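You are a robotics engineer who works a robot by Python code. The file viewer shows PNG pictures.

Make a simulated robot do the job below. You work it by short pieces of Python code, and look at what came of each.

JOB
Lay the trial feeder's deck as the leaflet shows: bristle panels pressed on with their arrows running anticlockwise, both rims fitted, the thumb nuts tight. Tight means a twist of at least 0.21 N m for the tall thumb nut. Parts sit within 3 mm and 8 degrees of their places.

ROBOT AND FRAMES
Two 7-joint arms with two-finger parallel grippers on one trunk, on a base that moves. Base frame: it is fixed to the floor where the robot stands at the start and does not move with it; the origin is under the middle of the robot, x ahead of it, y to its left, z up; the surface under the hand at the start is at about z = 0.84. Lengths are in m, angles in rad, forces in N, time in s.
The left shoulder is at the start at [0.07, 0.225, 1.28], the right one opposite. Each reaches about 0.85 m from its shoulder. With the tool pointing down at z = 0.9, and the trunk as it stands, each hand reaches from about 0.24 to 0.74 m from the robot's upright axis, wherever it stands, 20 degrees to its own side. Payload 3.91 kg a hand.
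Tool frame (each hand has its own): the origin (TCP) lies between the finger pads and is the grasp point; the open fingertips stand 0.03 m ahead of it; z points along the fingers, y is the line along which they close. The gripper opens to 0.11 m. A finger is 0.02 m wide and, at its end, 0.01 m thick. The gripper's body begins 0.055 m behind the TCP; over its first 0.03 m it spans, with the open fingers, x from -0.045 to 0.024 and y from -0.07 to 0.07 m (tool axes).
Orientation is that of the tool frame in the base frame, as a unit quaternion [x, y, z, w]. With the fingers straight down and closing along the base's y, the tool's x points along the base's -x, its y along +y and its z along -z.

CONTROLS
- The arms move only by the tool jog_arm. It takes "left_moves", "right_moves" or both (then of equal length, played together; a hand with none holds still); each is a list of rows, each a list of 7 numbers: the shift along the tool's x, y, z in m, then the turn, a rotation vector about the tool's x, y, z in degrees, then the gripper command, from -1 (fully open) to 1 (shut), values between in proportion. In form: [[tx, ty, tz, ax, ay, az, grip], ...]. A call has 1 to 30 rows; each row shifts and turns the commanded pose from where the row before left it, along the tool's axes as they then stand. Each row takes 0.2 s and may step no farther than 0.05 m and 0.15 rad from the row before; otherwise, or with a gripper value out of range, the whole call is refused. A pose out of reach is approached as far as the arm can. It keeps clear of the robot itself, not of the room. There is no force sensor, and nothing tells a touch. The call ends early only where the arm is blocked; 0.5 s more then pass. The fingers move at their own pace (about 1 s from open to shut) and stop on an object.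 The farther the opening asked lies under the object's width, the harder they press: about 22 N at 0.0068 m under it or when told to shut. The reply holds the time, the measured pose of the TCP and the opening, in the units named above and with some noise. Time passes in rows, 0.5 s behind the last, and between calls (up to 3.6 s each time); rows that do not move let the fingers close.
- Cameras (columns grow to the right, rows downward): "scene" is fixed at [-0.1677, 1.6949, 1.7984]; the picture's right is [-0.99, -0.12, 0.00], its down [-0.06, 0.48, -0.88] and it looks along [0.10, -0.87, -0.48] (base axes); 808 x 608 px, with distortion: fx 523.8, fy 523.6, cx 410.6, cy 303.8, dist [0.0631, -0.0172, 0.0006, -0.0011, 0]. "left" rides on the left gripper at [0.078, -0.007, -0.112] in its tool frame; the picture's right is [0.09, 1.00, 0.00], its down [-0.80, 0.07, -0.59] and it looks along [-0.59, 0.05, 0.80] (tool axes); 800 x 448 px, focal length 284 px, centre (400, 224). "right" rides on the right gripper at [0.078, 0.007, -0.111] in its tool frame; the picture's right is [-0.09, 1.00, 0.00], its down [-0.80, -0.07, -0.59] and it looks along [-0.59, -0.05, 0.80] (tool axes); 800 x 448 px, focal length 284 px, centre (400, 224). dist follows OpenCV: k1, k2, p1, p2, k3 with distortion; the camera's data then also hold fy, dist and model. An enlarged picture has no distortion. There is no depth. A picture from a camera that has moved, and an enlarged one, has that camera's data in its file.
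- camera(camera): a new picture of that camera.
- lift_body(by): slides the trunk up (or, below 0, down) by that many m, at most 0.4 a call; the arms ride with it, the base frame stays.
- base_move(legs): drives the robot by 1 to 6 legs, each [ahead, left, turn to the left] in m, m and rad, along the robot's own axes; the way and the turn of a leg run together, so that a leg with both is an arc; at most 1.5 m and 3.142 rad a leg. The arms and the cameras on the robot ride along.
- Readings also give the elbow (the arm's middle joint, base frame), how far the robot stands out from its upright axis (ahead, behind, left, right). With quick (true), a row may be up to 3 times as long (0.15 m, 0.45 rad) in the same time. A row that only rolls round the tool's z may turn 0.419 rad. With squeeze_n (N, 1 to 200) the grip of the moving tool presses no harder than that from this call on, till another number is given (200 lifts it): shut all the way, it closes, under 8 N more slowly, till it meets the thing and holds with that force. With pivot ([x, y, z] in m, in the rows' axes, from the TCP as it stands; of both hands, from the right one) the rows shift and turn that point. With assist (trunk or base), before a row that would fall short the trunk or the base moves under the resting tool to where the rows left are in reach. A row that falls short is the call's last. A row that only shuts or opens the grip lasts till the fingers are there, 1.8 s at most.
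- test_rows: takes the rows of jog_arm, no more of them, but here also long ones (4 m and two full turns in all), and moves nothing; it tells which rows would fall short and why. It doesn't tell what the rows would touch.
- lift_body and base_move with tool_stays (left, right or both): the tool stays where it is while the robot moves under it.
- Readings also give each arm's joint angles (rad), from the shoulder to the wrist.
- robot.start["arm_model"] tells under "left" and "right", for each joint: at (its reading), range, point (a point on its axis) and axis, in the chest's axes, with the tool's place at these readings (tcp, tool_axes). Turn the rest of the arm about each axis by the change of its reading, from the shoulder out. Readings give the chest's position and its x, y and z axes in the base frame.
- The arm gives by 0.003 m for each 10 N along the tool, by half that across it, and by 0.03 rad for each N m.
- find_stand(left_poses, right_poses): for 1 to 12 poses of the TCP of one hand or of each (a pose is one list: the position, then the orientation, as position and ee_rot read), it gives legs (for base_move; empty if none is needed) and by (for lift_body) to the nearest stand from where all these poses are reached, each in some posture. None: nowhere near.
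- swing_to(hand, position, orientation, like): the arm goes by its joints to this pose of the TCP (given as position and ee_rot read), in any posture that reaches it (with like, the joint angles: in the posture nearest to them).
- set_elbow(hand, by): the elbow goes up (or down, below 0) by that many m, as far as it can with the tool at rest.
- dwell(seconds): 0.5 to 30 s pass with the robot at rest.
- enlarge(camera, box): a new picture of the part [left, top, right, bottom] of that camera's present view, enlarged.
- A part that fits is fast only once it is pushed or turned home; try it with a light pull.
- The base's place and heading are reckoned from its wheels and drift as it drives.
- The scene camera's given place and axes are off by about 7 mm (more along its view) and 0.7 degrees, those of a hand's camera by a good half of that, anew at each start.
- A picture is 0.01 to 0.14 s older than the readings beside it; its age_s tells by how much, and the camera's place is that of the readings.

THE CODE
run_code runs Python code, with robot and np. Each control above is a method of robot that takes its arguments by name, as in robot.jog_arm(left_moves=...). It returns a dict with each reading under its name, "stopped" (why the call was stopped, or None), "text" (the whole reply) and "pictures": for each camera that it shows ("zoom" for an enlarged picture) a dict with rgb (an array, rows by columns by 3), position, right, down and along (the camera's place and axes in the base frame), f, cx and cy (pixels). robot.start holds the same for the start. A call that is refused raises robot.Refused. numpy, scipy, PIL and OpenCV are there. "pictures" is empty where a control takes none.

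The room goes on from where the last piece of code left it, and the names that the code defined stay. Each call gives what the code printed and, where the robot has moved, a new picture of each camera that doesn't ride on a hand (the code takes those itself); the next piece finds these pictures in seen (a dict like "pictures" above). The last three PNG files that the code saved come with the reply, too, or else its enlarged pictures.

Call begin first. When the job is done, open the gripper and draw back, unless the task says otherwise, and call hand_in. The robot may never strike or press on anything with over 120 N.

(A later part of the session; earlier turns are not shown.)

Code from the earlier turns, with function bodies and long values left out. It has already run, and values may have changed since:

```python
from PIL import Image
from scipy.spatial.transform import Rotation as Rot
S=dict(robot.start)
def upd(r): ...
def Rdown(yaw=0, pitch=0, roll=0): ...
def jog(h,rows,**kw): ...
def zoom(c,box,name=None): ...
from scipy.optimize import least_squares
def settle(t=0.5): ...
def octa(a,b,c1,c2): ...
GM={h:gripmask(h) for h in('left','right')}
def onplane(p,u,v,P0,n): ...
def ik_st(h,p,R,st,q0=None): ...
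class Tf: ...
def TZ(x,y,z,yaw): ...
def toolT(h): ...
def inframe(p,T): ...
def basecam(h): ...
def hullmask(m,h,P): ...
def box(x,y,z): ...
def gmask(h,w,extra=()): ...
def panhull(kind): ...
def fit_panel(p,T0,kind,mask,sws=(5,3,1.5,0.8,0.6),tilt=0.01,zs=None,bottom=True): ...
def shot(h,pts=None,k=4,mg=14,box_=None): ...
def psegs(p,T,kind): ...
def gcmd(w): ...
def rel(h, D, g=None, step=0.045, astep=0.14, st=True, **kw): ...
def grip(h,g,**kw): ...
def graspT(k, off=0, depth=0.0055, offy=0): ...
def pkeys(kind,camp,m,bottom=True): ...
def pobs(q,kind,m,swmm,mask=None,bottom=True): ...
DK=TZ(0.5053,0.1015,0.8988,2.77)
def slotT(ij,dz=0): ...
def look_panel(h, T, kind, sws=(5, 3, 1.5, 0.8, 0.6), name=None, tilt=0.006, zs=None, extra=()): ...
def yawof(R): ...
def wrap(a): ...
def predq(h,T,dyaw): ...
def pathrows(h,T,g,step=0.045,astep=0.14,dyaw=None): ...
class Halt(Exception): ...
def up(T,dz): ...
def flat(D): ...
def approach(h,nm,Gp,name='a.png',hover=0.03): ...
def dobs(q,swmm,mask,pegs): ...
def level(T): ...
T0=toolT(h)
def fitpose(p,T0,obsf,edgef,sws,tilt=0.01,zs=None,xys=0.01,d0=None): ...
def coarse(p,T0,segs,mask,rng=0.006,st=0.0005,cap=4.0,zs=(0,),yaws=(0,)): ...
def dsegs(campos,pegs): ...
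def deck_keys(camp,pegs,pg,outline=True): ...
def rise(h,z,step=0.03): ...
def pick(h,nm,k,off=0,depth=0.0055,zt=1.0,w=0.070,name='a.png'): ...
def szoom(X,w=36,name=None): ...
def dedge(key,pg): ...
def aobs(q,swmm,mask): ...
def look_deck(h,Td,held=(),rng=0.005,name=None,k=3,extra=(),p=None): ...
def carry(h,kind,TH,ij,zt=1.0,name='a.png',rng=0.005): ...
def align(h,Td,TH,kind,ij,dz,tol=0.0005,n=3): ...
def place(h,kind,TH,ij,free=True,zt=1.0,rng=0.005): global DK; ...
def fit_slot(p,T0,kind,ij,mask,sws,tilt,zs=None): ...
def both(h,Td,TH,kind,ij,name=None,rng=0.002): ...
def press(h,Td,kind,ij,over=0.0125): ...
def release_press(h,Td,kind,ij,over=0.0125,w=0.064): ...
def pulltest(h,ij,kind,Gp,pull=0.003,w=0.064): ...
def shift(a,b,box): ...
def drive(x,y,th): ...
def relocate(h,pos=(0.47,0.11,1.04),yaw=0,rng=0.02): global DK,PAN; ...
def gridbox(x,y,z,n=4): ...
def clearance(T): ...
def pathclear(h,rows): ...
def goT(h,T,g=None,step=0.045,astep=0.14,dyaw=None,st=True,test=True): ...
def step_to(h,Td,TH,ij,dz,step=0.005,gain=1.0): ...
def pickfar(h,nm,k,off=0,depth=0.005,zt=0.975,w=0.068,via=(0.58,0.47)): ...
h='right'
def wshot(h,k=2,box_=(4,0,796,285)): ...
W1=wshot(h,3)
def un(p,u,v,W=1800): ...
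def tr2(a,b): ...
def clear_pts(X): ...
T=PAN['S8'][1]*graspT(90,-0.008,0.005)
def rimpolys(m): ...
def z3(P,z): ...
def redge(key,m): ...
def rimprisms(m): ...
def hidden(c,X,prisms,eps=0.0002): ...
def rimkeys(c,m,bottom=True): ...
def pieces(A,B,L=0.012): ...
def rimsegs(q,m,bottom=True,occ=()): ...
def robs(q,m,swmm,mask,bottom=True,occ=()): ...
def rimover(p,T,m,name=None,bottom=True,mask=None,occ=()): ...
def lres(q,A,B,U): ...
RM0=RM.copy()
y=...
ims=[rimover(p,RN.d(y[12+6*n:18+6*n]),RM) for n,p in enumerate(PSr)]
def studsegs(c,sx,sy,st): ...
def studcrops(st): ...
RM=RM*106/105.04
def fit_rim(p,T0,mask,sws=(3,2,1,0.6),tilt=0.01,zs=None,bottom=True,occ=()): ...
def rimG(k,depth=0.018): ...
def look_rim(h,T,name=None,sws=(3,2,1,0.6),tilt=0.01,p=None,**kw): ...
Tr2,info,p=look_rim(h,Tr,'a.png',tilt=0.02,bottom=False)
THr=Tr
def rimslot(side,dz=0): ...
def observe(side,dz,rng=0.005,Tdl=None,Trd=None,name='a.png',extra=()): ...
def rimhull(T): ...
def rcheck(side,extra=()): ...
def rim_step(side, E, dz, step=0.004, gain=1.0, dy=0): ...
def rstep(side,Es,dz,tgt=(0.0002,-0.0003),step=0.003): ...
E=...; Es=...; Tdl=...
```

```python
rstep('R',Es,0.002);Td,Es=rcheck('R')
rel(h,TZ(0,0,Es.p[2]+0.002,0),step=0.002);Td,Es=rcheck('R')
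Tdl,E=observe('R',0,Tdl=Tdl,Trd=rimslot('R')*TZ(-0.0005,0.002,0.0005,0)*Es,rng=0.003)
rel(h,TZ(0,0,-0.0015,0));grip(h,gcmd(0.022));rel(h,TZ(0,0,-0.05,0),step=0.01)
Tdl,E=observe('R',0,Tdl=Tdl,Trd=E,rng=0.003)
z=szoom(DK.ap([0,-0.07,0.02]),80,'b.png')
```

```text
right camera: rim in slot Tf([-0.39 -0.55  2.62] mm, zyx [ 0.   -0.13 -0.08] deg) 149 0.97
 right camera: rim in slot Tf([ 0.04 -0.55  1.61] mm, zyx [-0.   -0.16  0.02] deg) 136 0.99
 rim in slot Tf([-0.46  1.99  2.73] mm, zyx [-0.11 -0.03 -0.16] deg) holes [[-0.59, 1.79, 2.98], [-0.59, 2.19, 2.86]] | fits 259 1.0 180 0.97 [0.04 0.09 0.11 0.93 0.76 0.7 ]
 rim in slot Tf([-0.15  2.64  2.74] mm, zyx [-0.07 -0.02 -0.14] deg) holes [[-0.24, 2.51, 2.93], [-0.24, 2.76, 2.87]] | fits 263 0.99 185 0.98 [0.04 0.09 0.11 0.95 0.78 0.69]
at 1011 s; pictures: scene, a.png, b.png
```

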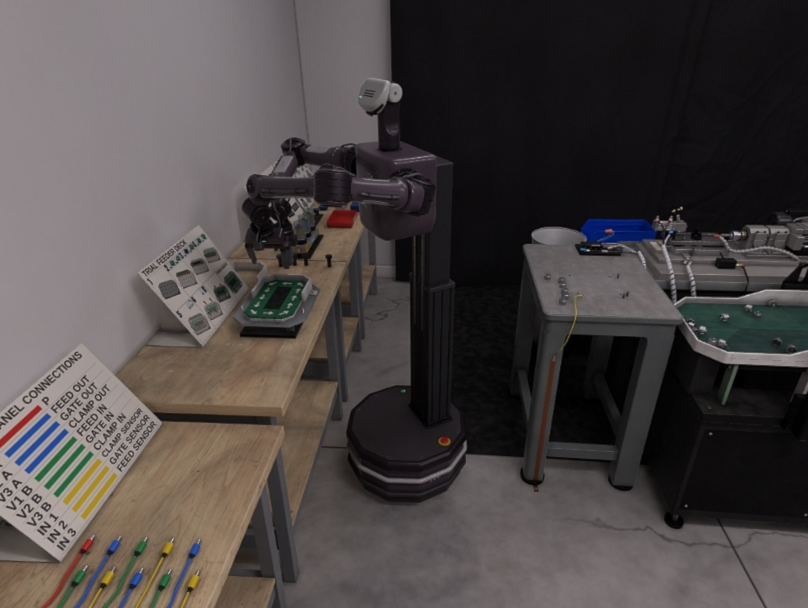

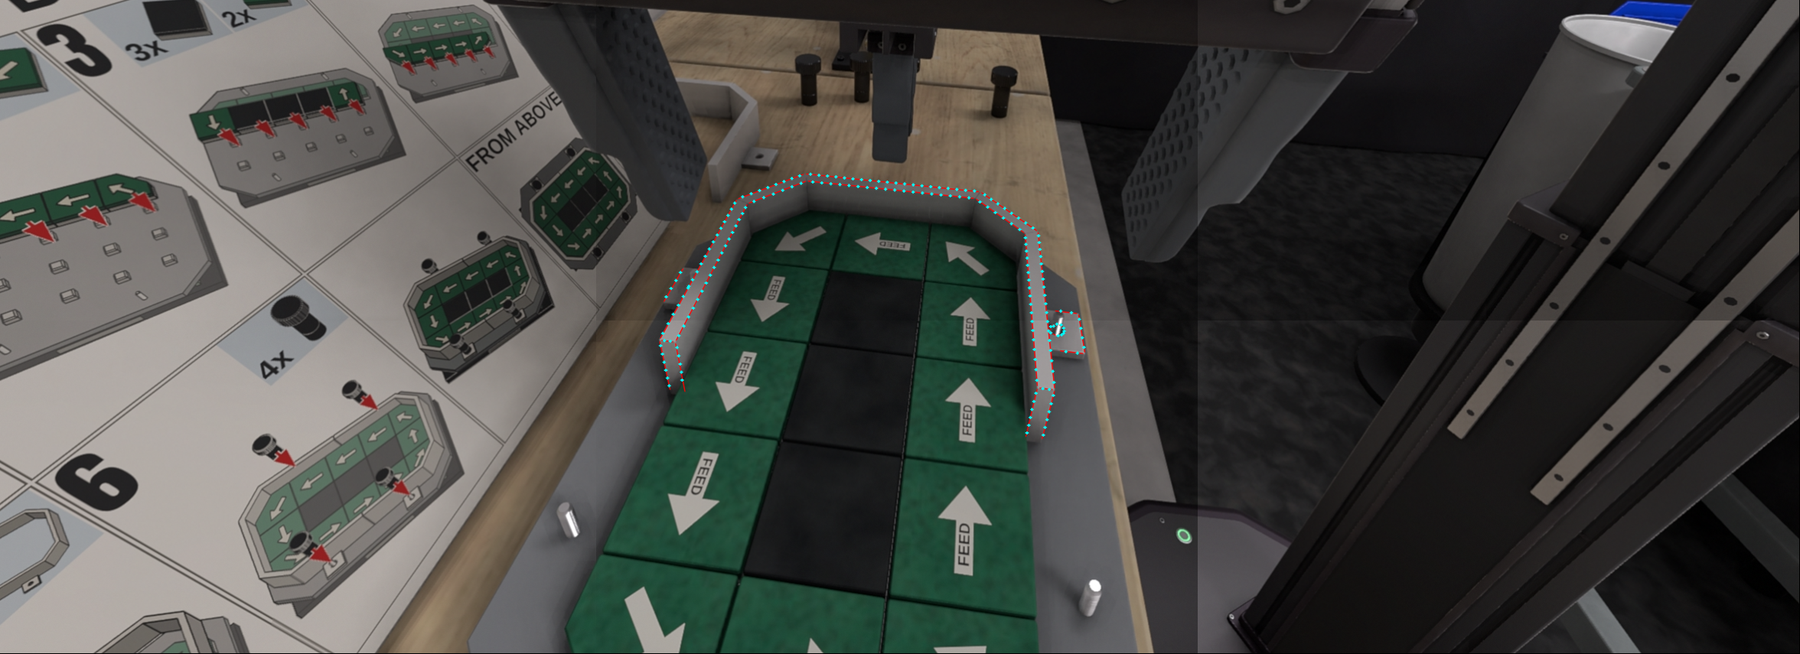

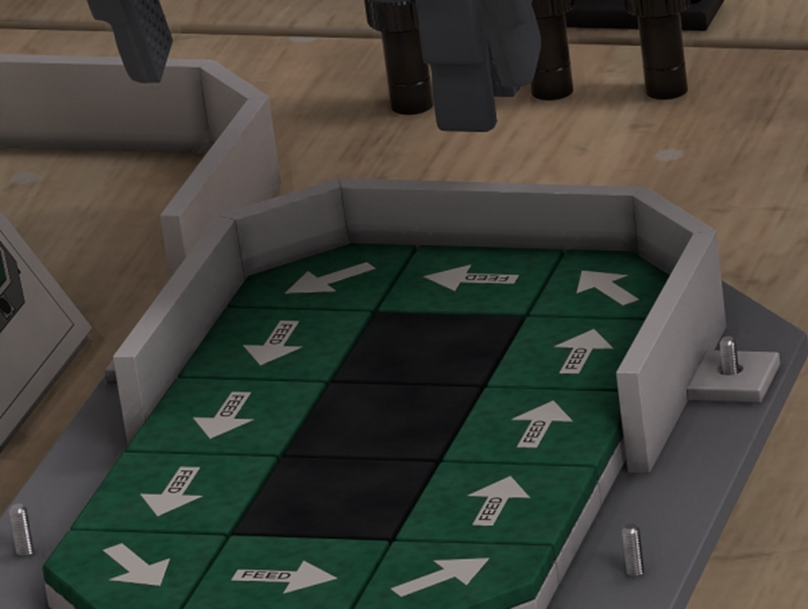

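```python
goT('left',Tf([0.45,0.28,1.08],Rdown(-80,10)));goT('left',Tf([0.25,0.42,1.03],Rdown(-50)));goT('left',Tf([0.1,0.5,0.97],Rdown(-20)))
RH=rimhull(rimslot('R',0.001));DR=[]
for pos,yw,pt in(((0.55,0.0,1.02),183,0),((0.5,-0.07,1.02),93,0),((0.42,0.0,1.0),33,10),((0.5,0.08,1.03),263,0)):
    rise(h,1.02);goT(h,Tf(pos,Rdown(yw,pt)),g=-1.0);Td,info,p=look_deck(h,toolT(h).inv()*DK,rng=0.004,extra=RH);DR.append(inframe(p,Td));print(S['right_joint angles'],toolT(h)*Td,info['n'],info['inl'])
occ=[(octa(0.0835,0.1395,0.03,0.03),0,0.018)]
y=np.r_[RM*1.011,0,0,0,0];RM0=y[:12].copy()
for sw in(2,1.5,1,0.6,0.5):
    T=TZ(*y[12:15],np.degrees(y[15]));OB=[robs(inframe(p,T),y[:12],sw,GM['right'],True,occ) for p in DR]
    keys=list({k for ob in OB for k,e in ob});IDX=[np.concatenate([[keys.index(k)]*len(e) for k,e in ob]) for ob in OB];UU=[np.concatenate([e for k,e in ob]) for ob in OB]
    def f(y):
        Ed=np.array([redge(k,y[:12]) for k in keys]);T=TZ(*y[12:15],np.degrees(y[15]))
        return np.concatenate([lres(inframe(p,T),Ed[IDX[n],0],Ed[IDX[n],1],UU[n])/(0.5*max(1,sw)) for n,p in enumerate(DR)]+[(y[:12]-RM0)/0.002,np.tile([(y[6]-0.07)/0.0001],4)])
    s=least_squares(f,y,loss='soft_l1' if sw>1.1 else 'cauchy',x_scale=0.001,max_nfev=12);y=s.x;print(y*1000,np.median(np.abs(s.fun))*0.5)
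T=TZ(*y[12:15],np.degrees(y[15]))
ims=[rimover(p,T,y[:12],occ=occ) for p in DR]
Image.fromarray(np.vstack(ims[:2])).resize((1800,1307),Image.LANCZOS).save('a.png');Image.fromarray(DR[2]['rgb'][::-1,::-1]).resize((1900,676),Image.LANCZOS).save('b.png')
```

```text
[1.888, 0.913, -2.066, 2.007, -1.269, 0.07, 0.037] Tf([508.13 104.06 896.69] mm, zyx [ 2.81 -0.02 -0.02] deg) 268 0.92
[1.85, 1.203, -2.018, 2.293, -1.363, -0.052, 1.609] Tf([507.81 105.04 898.18] mm, zyx [ 2.91 -0.05  0.05] deg) 95 1.0
[2.187, 0.52, -2.482, 2.47, -0.838, -0.225, -3.004] Tf([508.61 104.23 898.04] mm, zyx [ 2.84  0.13 -0.19] deg) 121 0.94
Traceback (most recent call last):
  File "code95", line 5, in <module>
    rise(h,1.02);goT(h,Tf(pos,Rdown(yw,pt)),g=-1.0);Td,info,p=look_deck(h,toolT(h).inv()*DK,rng=0.004,extra=RH);DR.append(inframe(p,Td));print(S['right_joint angles'],toolT(h)*Td,info['n'],info['inl'])
    ~~~~^^^^^^^^
  File "code50", line 5, in rise
    if T0.p[2]<z-0.002: goT(h,level(Tf([*T0.p[:2],z],T0.R)),step=step)
                        ~~~^^^^^^^^^^^^^^^^^^^^^^^^^^^^^^^^^^^^^^^^^^^
  File "code64", line 32, in goT
    if 'every row' not in tx: raise Halt(tx)
                              ^^^^^^^^^^^^^^
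Halt: right hand would fall short: row 2 (row 2: joint 3, 7 at its end (1 is at the shoulder); short by 0.005 m and 0.052 rad; the last pose is in reach with the trunk moved by -0.05 m; with assist the robot looks for a place from which the rows are in reach)
at 1034 s; pictures: scene, 2680_zoom.png, 2681_zoom.png, 2682_zoom.png
```

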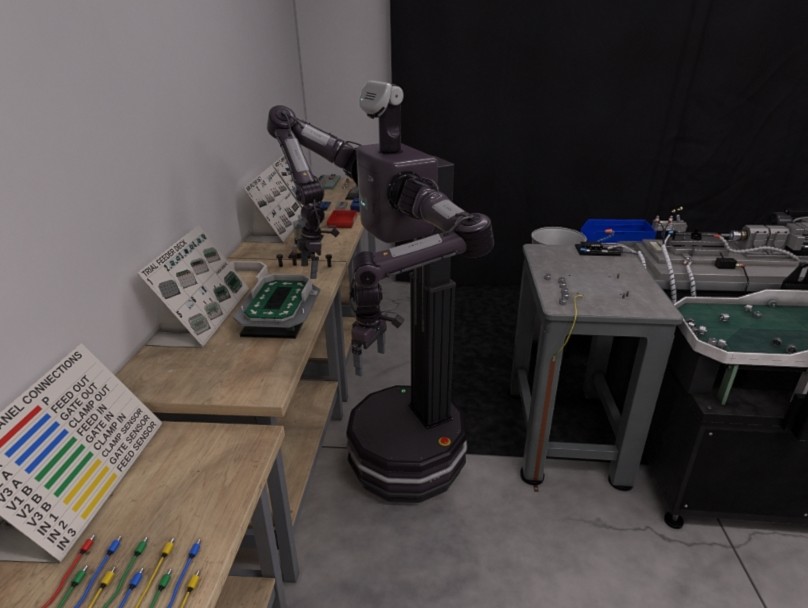

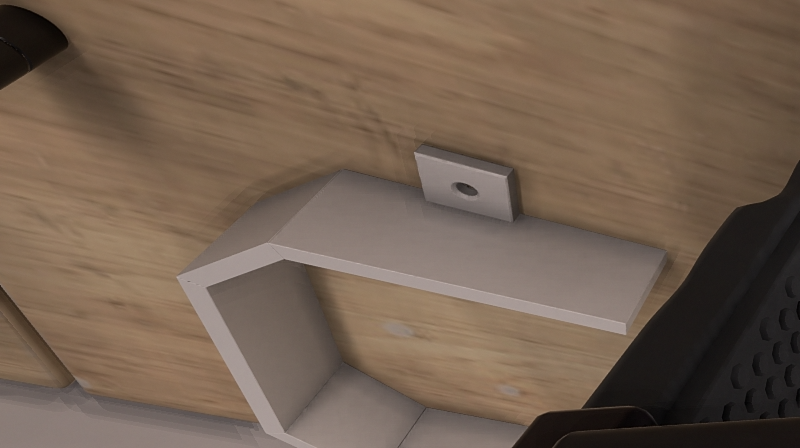

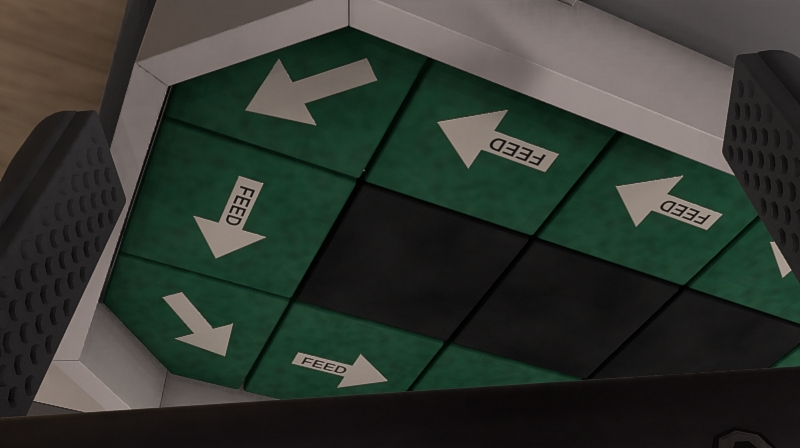

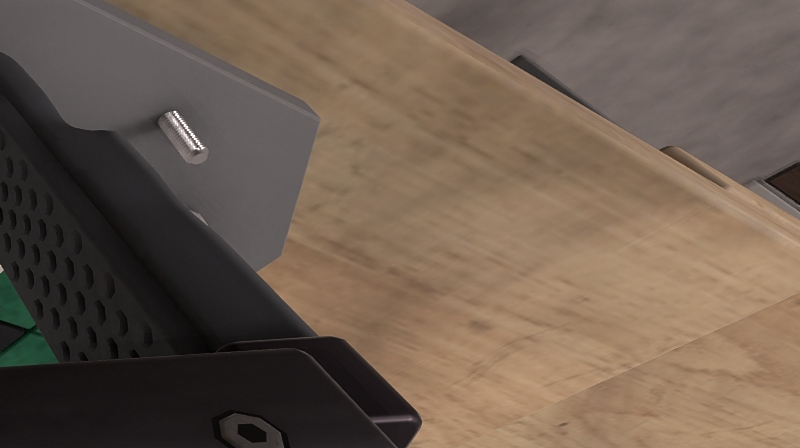

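```python
goT(h,Tf([0.47,0.03,1.01],Rdown(-30,0)));goT(h,Tf((0.5,0.08,1.03),Rdown(263)));Td,info,p=look_deck(h,toolT(h).inv()*DK,rng=0.004,extra=RH);DR.append(inframe(p,Td));print(S['right_joint angles'],toolT(h)*Td,info['n'],info['inl'])
occ=[(octa(0.0835,0.1395,0.03,0.03),0,0.018)]
y=np.r_[RM*1.011,0,0,0,0];y[[1,5,6]]-=y[6]-0.07;RM0=y[:12].copy()
for sw in(2,1.5,1,0.6,0.5):
    T=TZ(*y[12:15],np.degrees(y[15]));OB=[robs(inframe(p,T),y[:12],sw,GM['right'],True,occ) for p in DR]
    keys=list({k for ob in OB for k,e in ob});IDX=[np.concatenate([[keys.index(k)]*len(e) for k,e in ob]) for ob in OB];UU=[np.concatenate([e for k,e in ob]) for ob in OB]
    def f(y):
        Ed=np.array([redge(k,y[:12]) for k in keys]);T=TZ(*y[12:15],np.degrees(y[15]))
        return np.concatenate([lres(inframe(p,T),Ed[IDX[n],0],Ed[IDX[n],1],UU[n])/(0.5*max(1,sw)) for n,p in enumerate(DR)]+[(y[:12]-RM0)/0.002,np.tile([(y[6]-0.07)/0.0001],4)])
    s=least_squares(f,y,loss='soft_l1' if sw>1.1 else 'cauchy',x_scale=0.001,max_nfev=12);y=s.x;print(y*1000,np.median(np.abs(s.fun))*0.5)
T=TZ(*y[12:15],np.degrees(y[15]))
ims=[rimover(p,T,y[:12],occ=occ) for p in DR]
Image.fromarray(np.vstack(ims[:2])).resize((1800,1307),Image.LANCZOS).save('a.png');Image.fromarray(DR[2]['rgb'][::-1,::-1]).resize((1900,676),Image.LANCZOS).save('b.png')
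```

```text
[1.854, 0.627, -1.988, 1.957, -1.258, 0.12, -1.114] Tf([508.32 102.35 897.85] mm, zyx [ 2.78  0.04 -0.02] deg) 232 1.0
[ 85.5352 141.8281  30.282    7.8449  39.4543   0.8463  69.9998  15.0551 120.7669   4.1167 107.164    4.1767   0.1114   0.88     0.5597  -2.375 ] 0.11221689131289454
[ 85.5507 141.7885  30.3885   7.8113  39.4995   0.7949  69.9998  15.0001 120.6475   4.5696 106.6566   4.1604   0.0782   0.8239   0.5219  -1.9993] 0.1478795357999754
[ 85.5435 141.6453  30.3591   7.81    39.5476   0.6806  70.      15.0166 120.5293   4.8779 106.4761   4.3517   0.0795   0.6778   0.4851  -1.9195] 0.18437102546101497
[ 85.5444 141.5562  30.3599   7.8089  39.5557   0.5925  70.0001  15.0067 120.4023   5.1538 106.4879   4.3467   0.0748   0.5881   0.478   -1.7959] 0.18450387870295204
[ 85.5446 141.5631  30.3606   7.8083  39.5552   0.5992  70.0001  15.0054 120.4004   5.1483 106.5326   4.3284   0.0738   0.5946   0.4786  -1.7957] 0.18552780915394096
at 1040 s; pictures: scene, a.png, b.png
```

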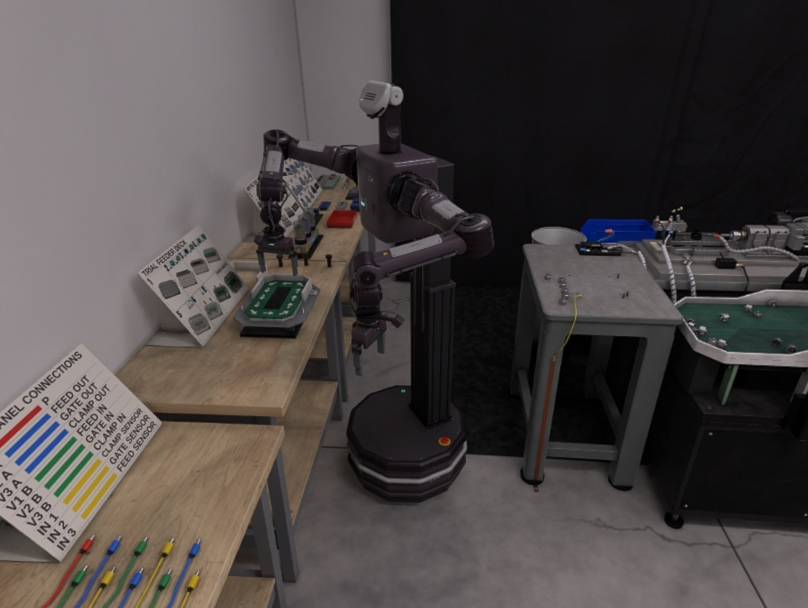

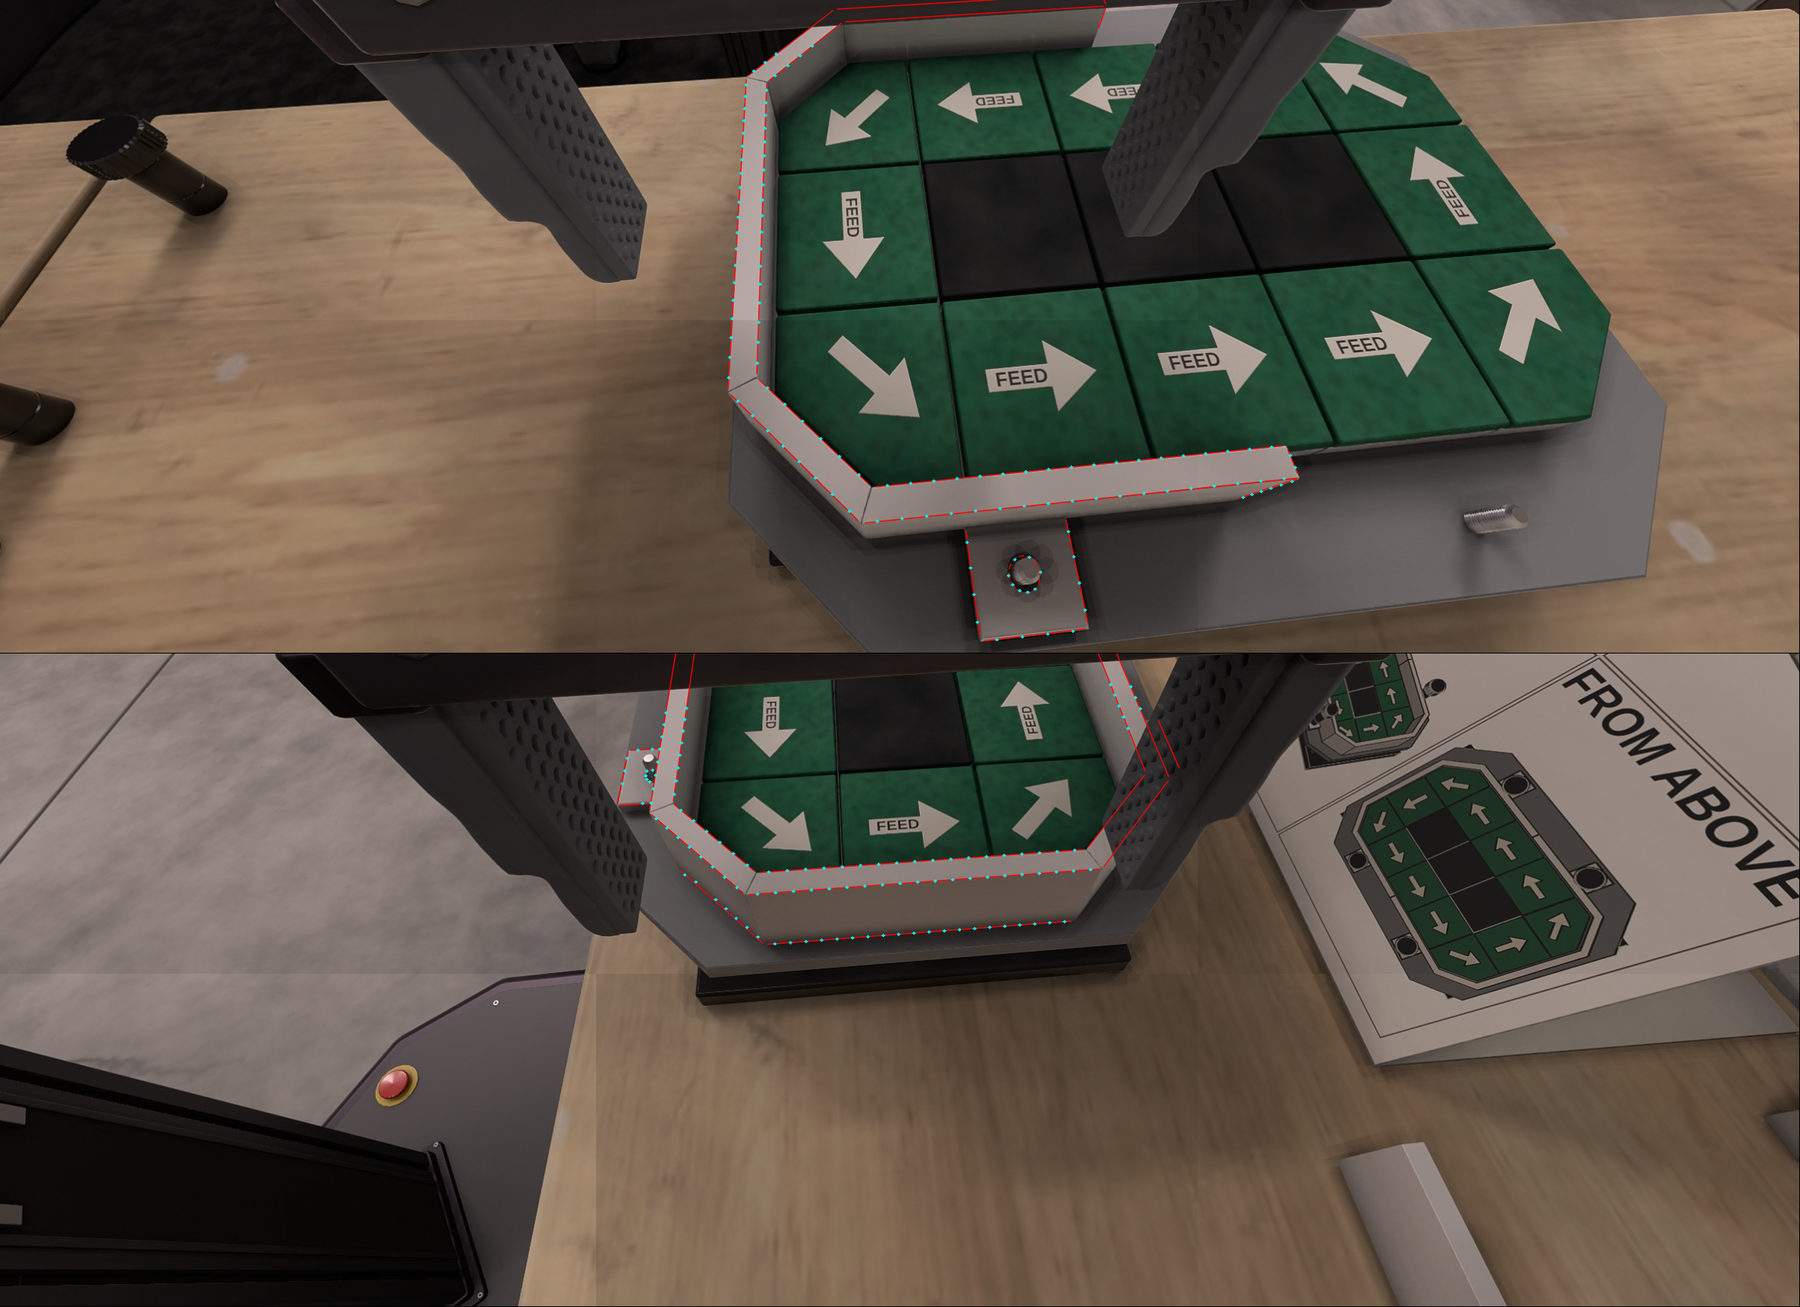

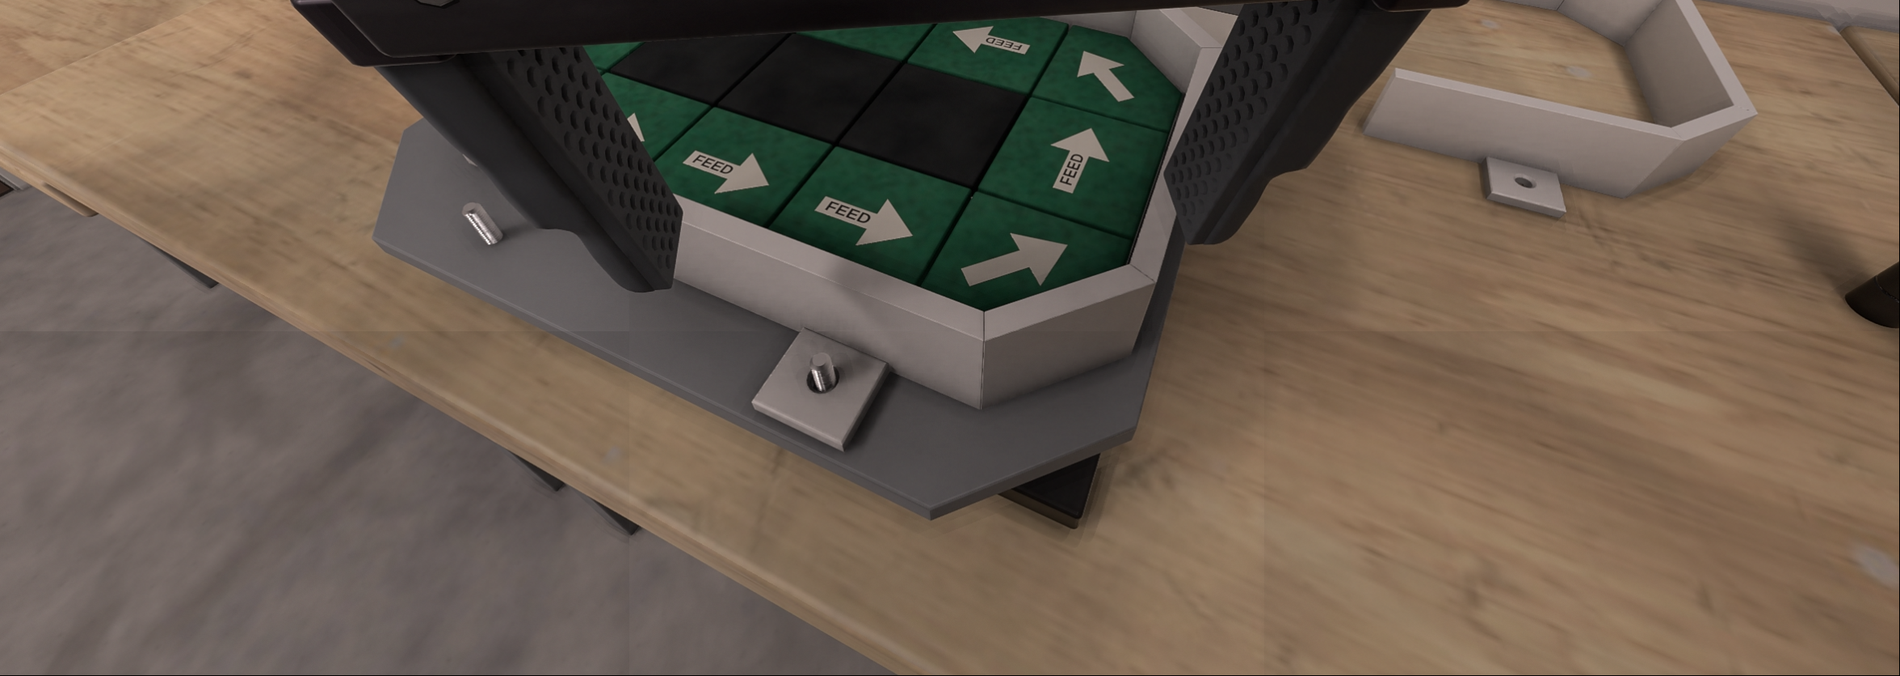

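```python
RM=y[:12].copy();RM[4]=0.040;RM[9]=0.00565;RM[10]=0.1063
RIM={'R':TZ(0.00007,0.0006,0,-0.1)}
RF=TZ(*(np.array([0.6862,-0.2305,0])-Rot.from_euler('z',2.9,degrees=True).apply([-0.0855,-0.1112,0]))[:2],0.8425,2.9)
T1,info=fit_rim(W1,RF,GM['right'],tilt=0.002,bottom=False);print(T1,info);RF=TZ(*T1.p[:2],0.8425,T1.R.as_euler('ZYX',degrees=True)[0])
Gr=rimG(0,0.019);Tg=RF*Gr;print(Tg,clearance(Tg))
goT(h,Tf([0.56,-0.12,1.02],Rdown(183)));goT(h,Tf([0.62,-0.22,1.0],Rdown(3)),g=gcmd(0.024));goT(h,Tf([*Tg.p[:2],0.99],Tg.R));goT(h,up(Tg,0.035),step=0.02);print(S['right_joint angles'])
Tr,info,p=look_rim(h,toolT(h).inv()*RF,'a.png',sws=(4,3,2,1,0.6),tilt=0.002,bottom=False);print(toolT(h)*Tr,info,Tr*Gr)
```

```text
Tf([ 766.79 -115.03  839.24] mm, zyx [ 2.87 -0.05  0.03] deg) {'n': 165, 'inl': 0.93, 'med': 0.23, 'sd': array([0.06, 0.04, 0.11, 1.08, 0.67, 0.51])}
Tf([ 774.08 -260.32  893.3 ] mm, zyx [-177.13    0.   -180.  ] deg) {'leaflet': np.float64(0.10126025041010983), 'valve leaflet': np.float64(0.8243490253110483), 'filter leaflet': np.float64(0.24432327090040054), 'wall': np.float64(0.08098934963609693), 'filter': np.float64(0.10806903710310152)}
[1.424, 1.178, -1.831, 1.028, -1.201, 0.15, 2.005]
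Tf([ 767.   -113.96  840.69] mm, zyx [ 2.77 -0.01 -0.04] deg) {'n': 55, 'inl': 0.96, 'med': 0.16, 'sd': array([0.1 , 0.08, 0.32, 1.96, 1.75, 0.58])} Tf([-0.56  1.86 38.9 ] mm, zyx [ 0.21 -0.24  0.05] deg)
at 1052 s; pictures: scene, a.png
```

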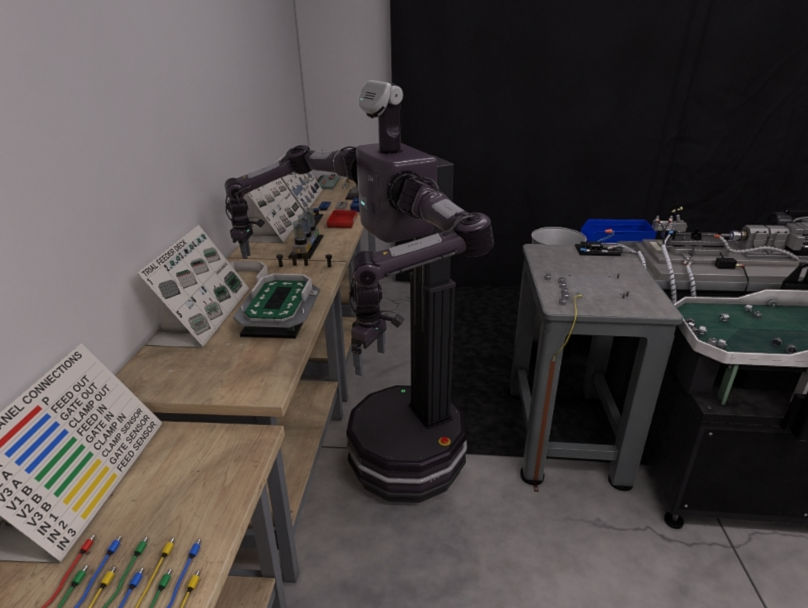

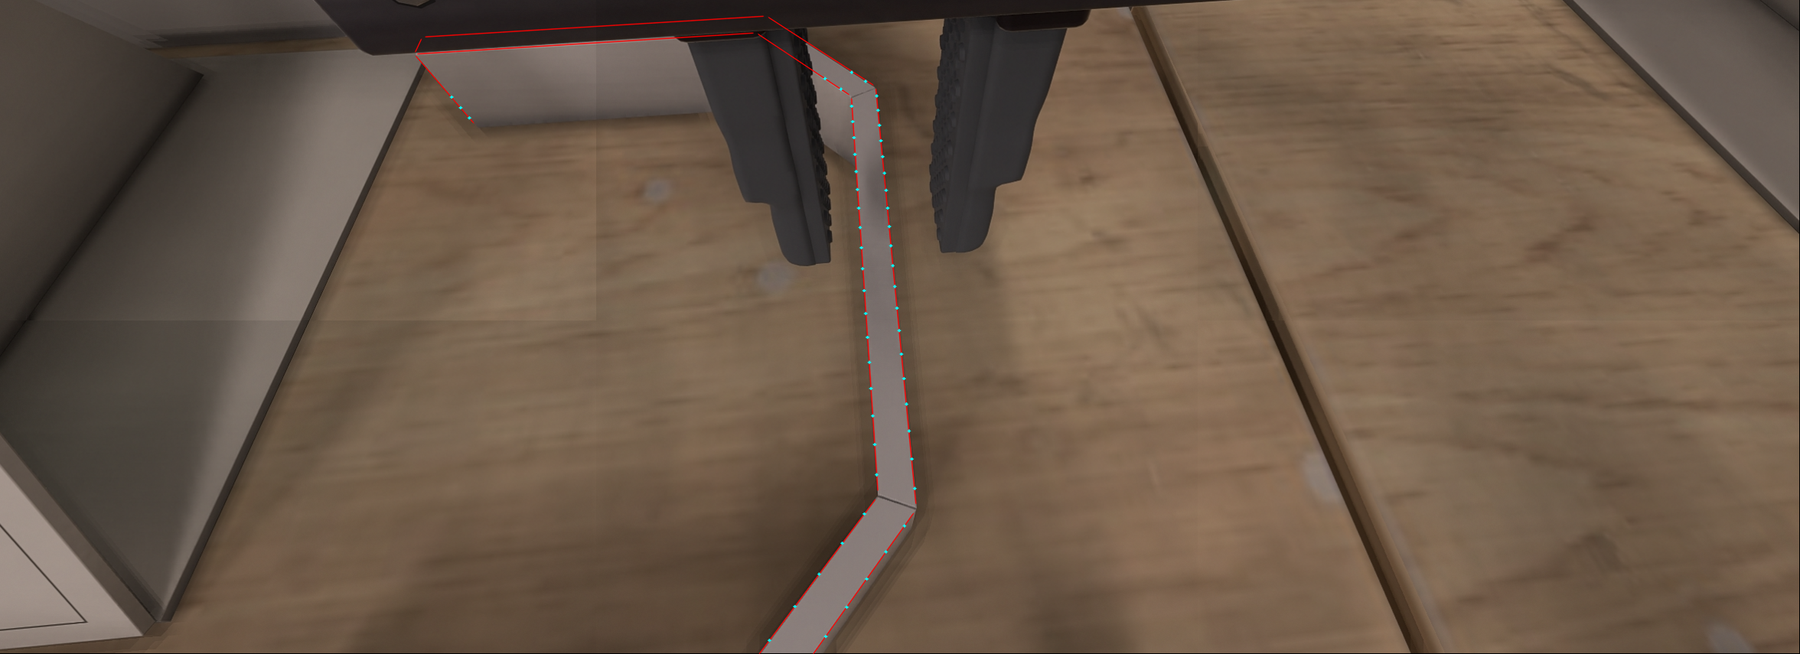

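```python
D=flat(Tr*up(Gr,0.016));rel(h,D,step=0.01);Tr=D.inv()*Tr
Tr,info,p=look_rim(h,Tr,tilt=0.002,bottom=False);print(Tr*Gr,info)
D=flat(Tr*Gr);rel(h,D,step=0.006);Tr=D.inv()*Tr
Tr,info,p=look_rim(h,Tr,tilt=0.002,bottom=False,zs=0.001);print(Tr*Gr,info)
if np.linalg.norm((Tr*Gr).p)>0.003: raise Halt('off')
print(grip(h,1.0))
Tr,info,p0=look_rim(h,Tr,tilt=0.002,bottom=False,zs=0.001);print('gripped',Tr*Gr,info)
rel(h,TZ(0,0,-0.02,0),step=0.004)
Tr2,info,p=look_rim(h,Tr,'a.png',tilt=0.002,bottom=False,zs=0.001);print('lifted',Tr2*Gr,info,S['right_gripper_width']);THr=Tr2
T0=toolT(h);goT(h,level(Tf([T0.p[0]-0.008,T0.p[1]-0.005,0.97],T0.R)),step=0.012)
goT(h,Tf([0.66,-0.262,1.005],Rdown(3)),step=0.02);goT(h,Tf([0.56,-0.24,1.005],Rdown(3)),step=0.02)
z=zoom('scene',[215,200,345,340],'b.png');print(S['right_joint angles'])
```

```text
Tf([ 0.39  0.85 15.05] mm, zyx [ 0.19 -0.25  0.05] deg) {'n': 44, 'inl': 0.98, 'med': 0.24, 'sd': array([0.12, 0.08, 0.61, 2.  , 1.99, 0.71])}
Tf([ 1.22 -0.6  -6.53] mm, zyx [-0.26 -0.25  0.09] deg) {'n': 32, 'inl': 0.94, 'med': 0.29, 'sd': array([0.16, 0.09, 0.75, 2.04, 2.  , 1.18])}
Traceback (most recent call last):
  File "code98", line 6, in <module>
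    if np.linalg.norm((Tr*Gr).p)>0.003: raise Halt('off')
                                        ^^^^^^^^^^^^^^^^^
Halt: off
at 1055 s; pictures: scene, 2730_zoom.png, 2731_zoom.png, 2732_zoom.png
```

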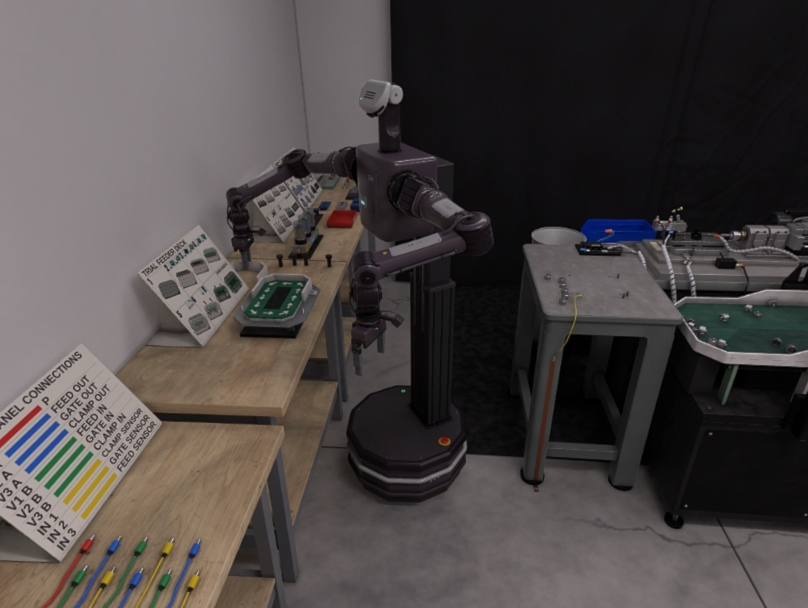

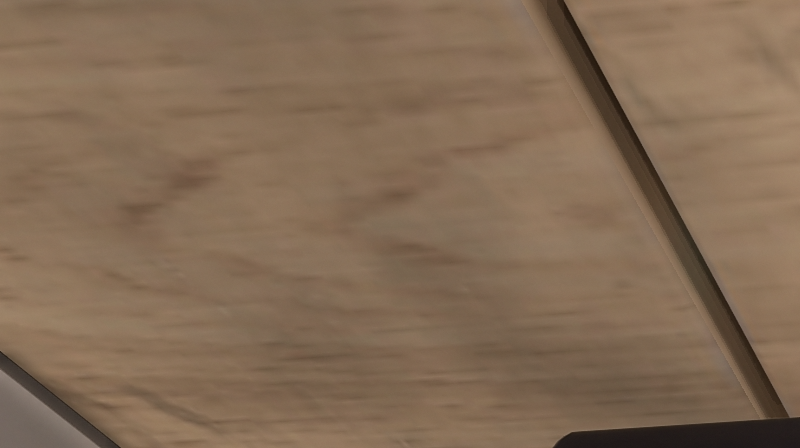

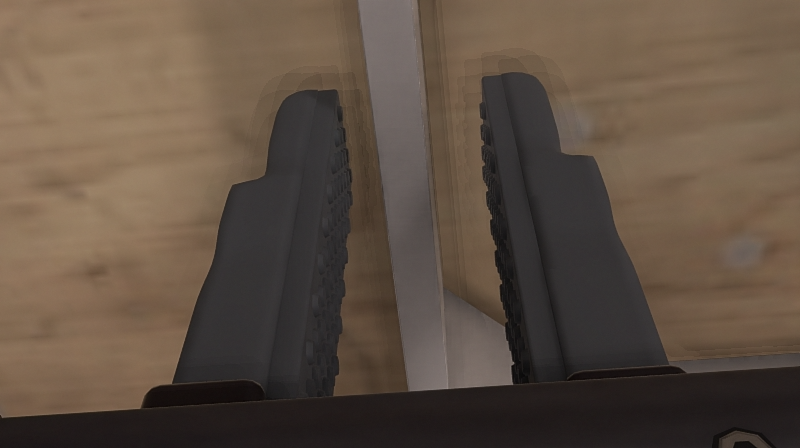

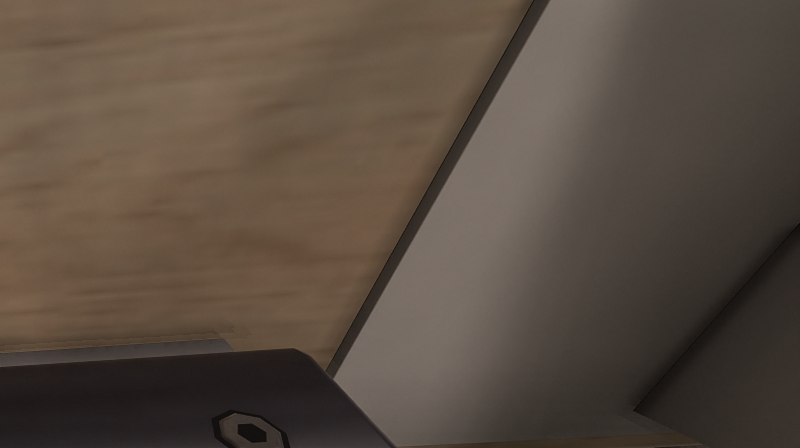

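```python
settle(); print(toolT(h), S['right_gripper_width'])
print('by the arm reading',toolT(h).inv()*RF*Gr)
Tr0=TZ(0,0,-0.001,0)*Gr.inv()
Tr,info,p=look_rim(h,Tr0,'a.png',tilt=0.001,bottom=False,zs=0.00005);print(Tr*Gr,info)
z=szoom(toolT(h).ap([0,0,0.02]),44,'b.png')
```

```text
Tf([ 773.9 -256.9  893.1] mm, zyx [-177.48   -0.12 -179.89] deg) 0.0237
by the arm reading Tf([-0.03 -3.42 -0.19] mm, zyx [-0.35 -0.12 -0.11] deg)
Tf([ 0.24 -1.06 -1.  ] mm, zyx [-0.5  -0.01  0.  ] deg) {'n': 35, 'inl': 0.49, 'med': 1.07, 'sd': array([0.2 , 0.06, 0.05, 1.  , 1.  , 1.61])}
at 1056 s; pictures: scene, a.png, b.png
```

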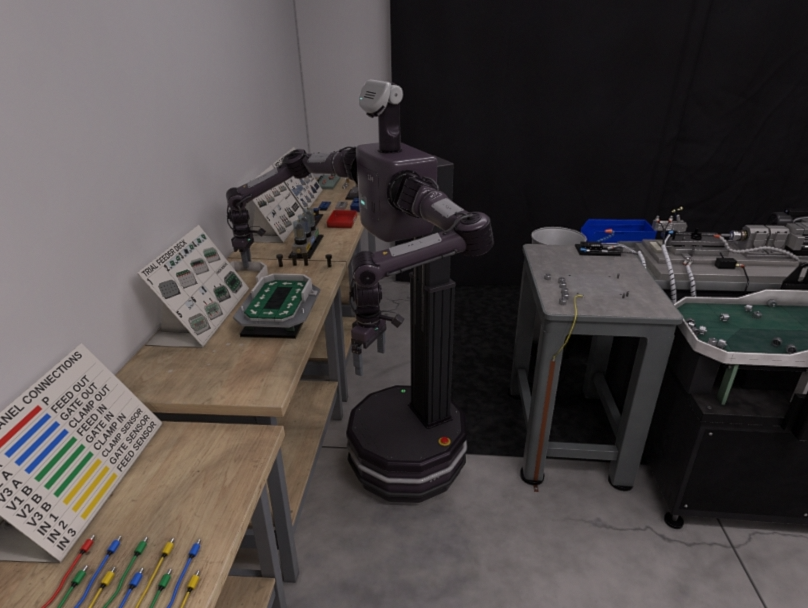

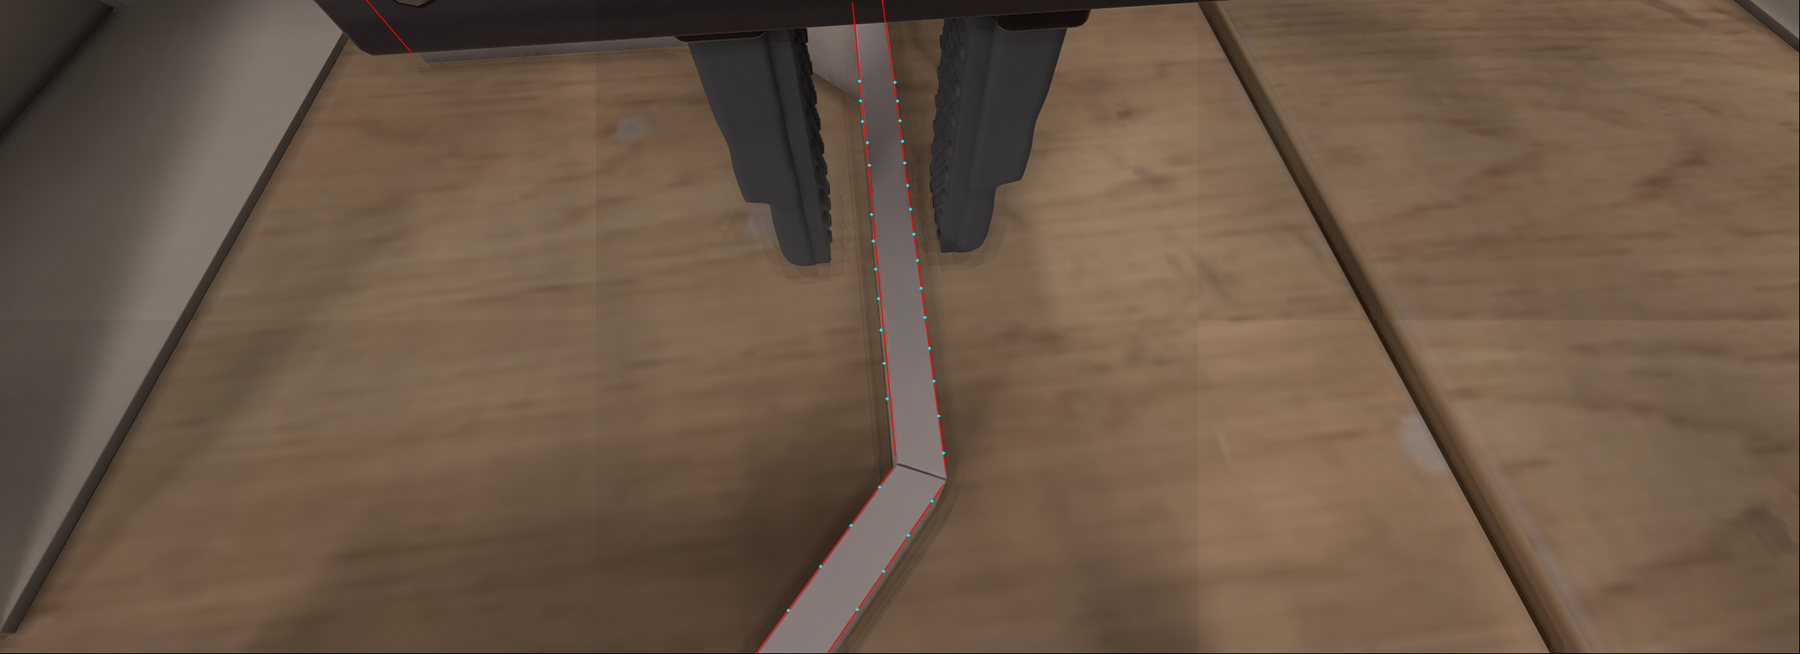

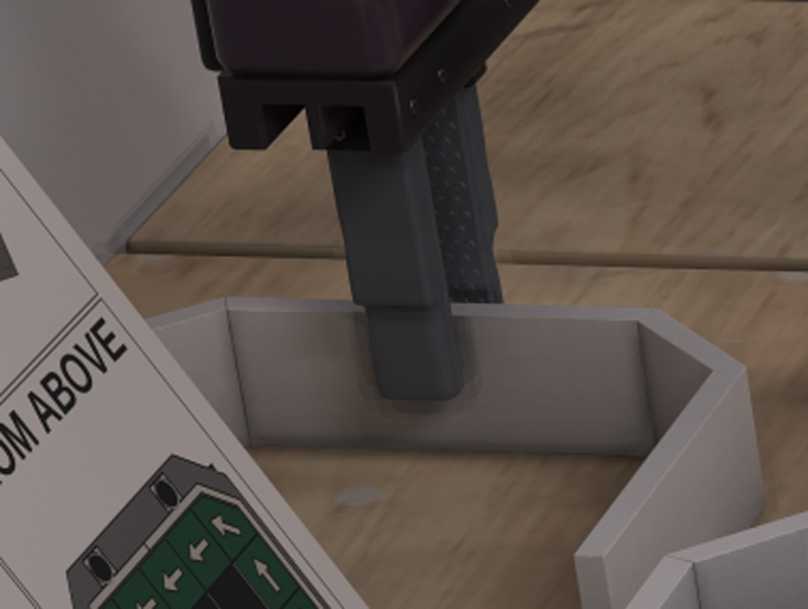

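```python
import inspect
upd()
print(toolT('right').p if hasattr(toolT('right'),'p') else toolT('right'))
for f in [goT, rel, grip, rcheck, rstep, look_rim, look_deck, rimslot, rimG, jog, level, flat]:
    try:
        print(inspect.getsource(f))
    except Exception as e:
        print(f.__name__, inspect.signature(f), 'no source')
print(RIM, RM)
```

```text
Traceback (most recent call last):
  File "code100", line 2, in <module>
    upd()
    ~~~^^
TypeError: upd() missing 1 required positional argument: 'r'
at 1056 s; pictures: none, as the robot has not moved
```

```python
import inspect
print(RIM, RM)
print(vars(toolT('right')))
print(S.keys())
```

```text
{'R': Tf([0.07 0.6  0.  ] mm, zyx [-0.1  0.   0. ] deg)} [0.0855 0.1416 0.0304 0.0078 0.04   0.0006 0.07   0.015  0.1204 0.0056 0.1063 0.0043]
{'p': array([ 0.7739, -0.2569,  0.8931]), 'R': Rotation.from_matrix(array([[-0.999, -0.044, -0.002],
                            [-0.044,  0.999, -0.002],
                            [ 0.002, -0.002, -1.   ]]))}
dict_keys(['stopped', 'text', 'clock', 'left_position', 'left_ee_rot', 'left_gripper_width', 'left_joint angles', 'left_elbow', 'right_position', 'right_ee_rot', 'right_gripper_width', 'right_joint angles', 'right_elbow', 'trunk travel left (down, up)', 'robot x, y, heading', 'stands out', 'chest position', 'chest axes', 'pictures', 'arm_model', "right joints allow a turn about the tool's z of", "left joints allow a turn about the tool's z of"])
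at 1056 s; pictures: none, as the robot has not moved
```

```python
h='right'
rel(h,Tf([0,-0.001,0],Rot.identity()),step=0.002)
Tr,info,p=look_rim(h,Tf([0,0.001,0],Rot.identity())*Tr,tilt=0.001,bottom=False,zs=0.00005);print(Tr*Gr,info)
w=grip(h,1.0);print('width',w)
Tr1,info,p=look_rim(h,Tr,tilt=0.001,bottom=False,zs=0.00005);print('gripped',Tr1*Gr,info)
T0=toolT(h)
goT(h,level(up(T0,0.02)),step=0.005)
print(toolT(h),S[h+'_gripper_width'])
Tr2,info,p=look_rim(h,Tr1,'a.png',tilt=0.001,bottom=False,zs=0.00005);print('lifted',Tr2*Gr,info)
szoom([0.767,-0.16,0.89],110,'b.png');
```

```text
Tf([ 1.08 -0.38 -1.03] mm, zyx [ 0.01 -0.01  0.01] deg) {'n': 38, 'inl': 0.61, 'med': 0.78, 'sd': array([0.11, 0.04, 0.05, 1.  , 1.  , 1.  ])}
width 0.0075
gripped Tf([ 0.88  0.44 -1.05] mm, zyx [-0.06 -0.01  0.02] deg) {'n': 23, 'inl': 0.83, 'med': 0.37, 'sd': array([0.15, 0.06, 0.05, 0.99, 1.  , 1.33])}
Tf([ 773.9 -258.2  913.9] mm, zyx [-177.59    0.    180.  ] deg) 0.0075
lifted Tf([ 2.57  0.49 -1.  ] mm, zyx [-0.1  -0.02  0.  ] deg) {'n': 20, 'inl': 0.85, 'med': 0.14, 'sd': array([0.12, 0.05, 0.05, 0.99, 1.  , 1.02])}
at 1060 s; pictures: scene, a.png, b.png
```

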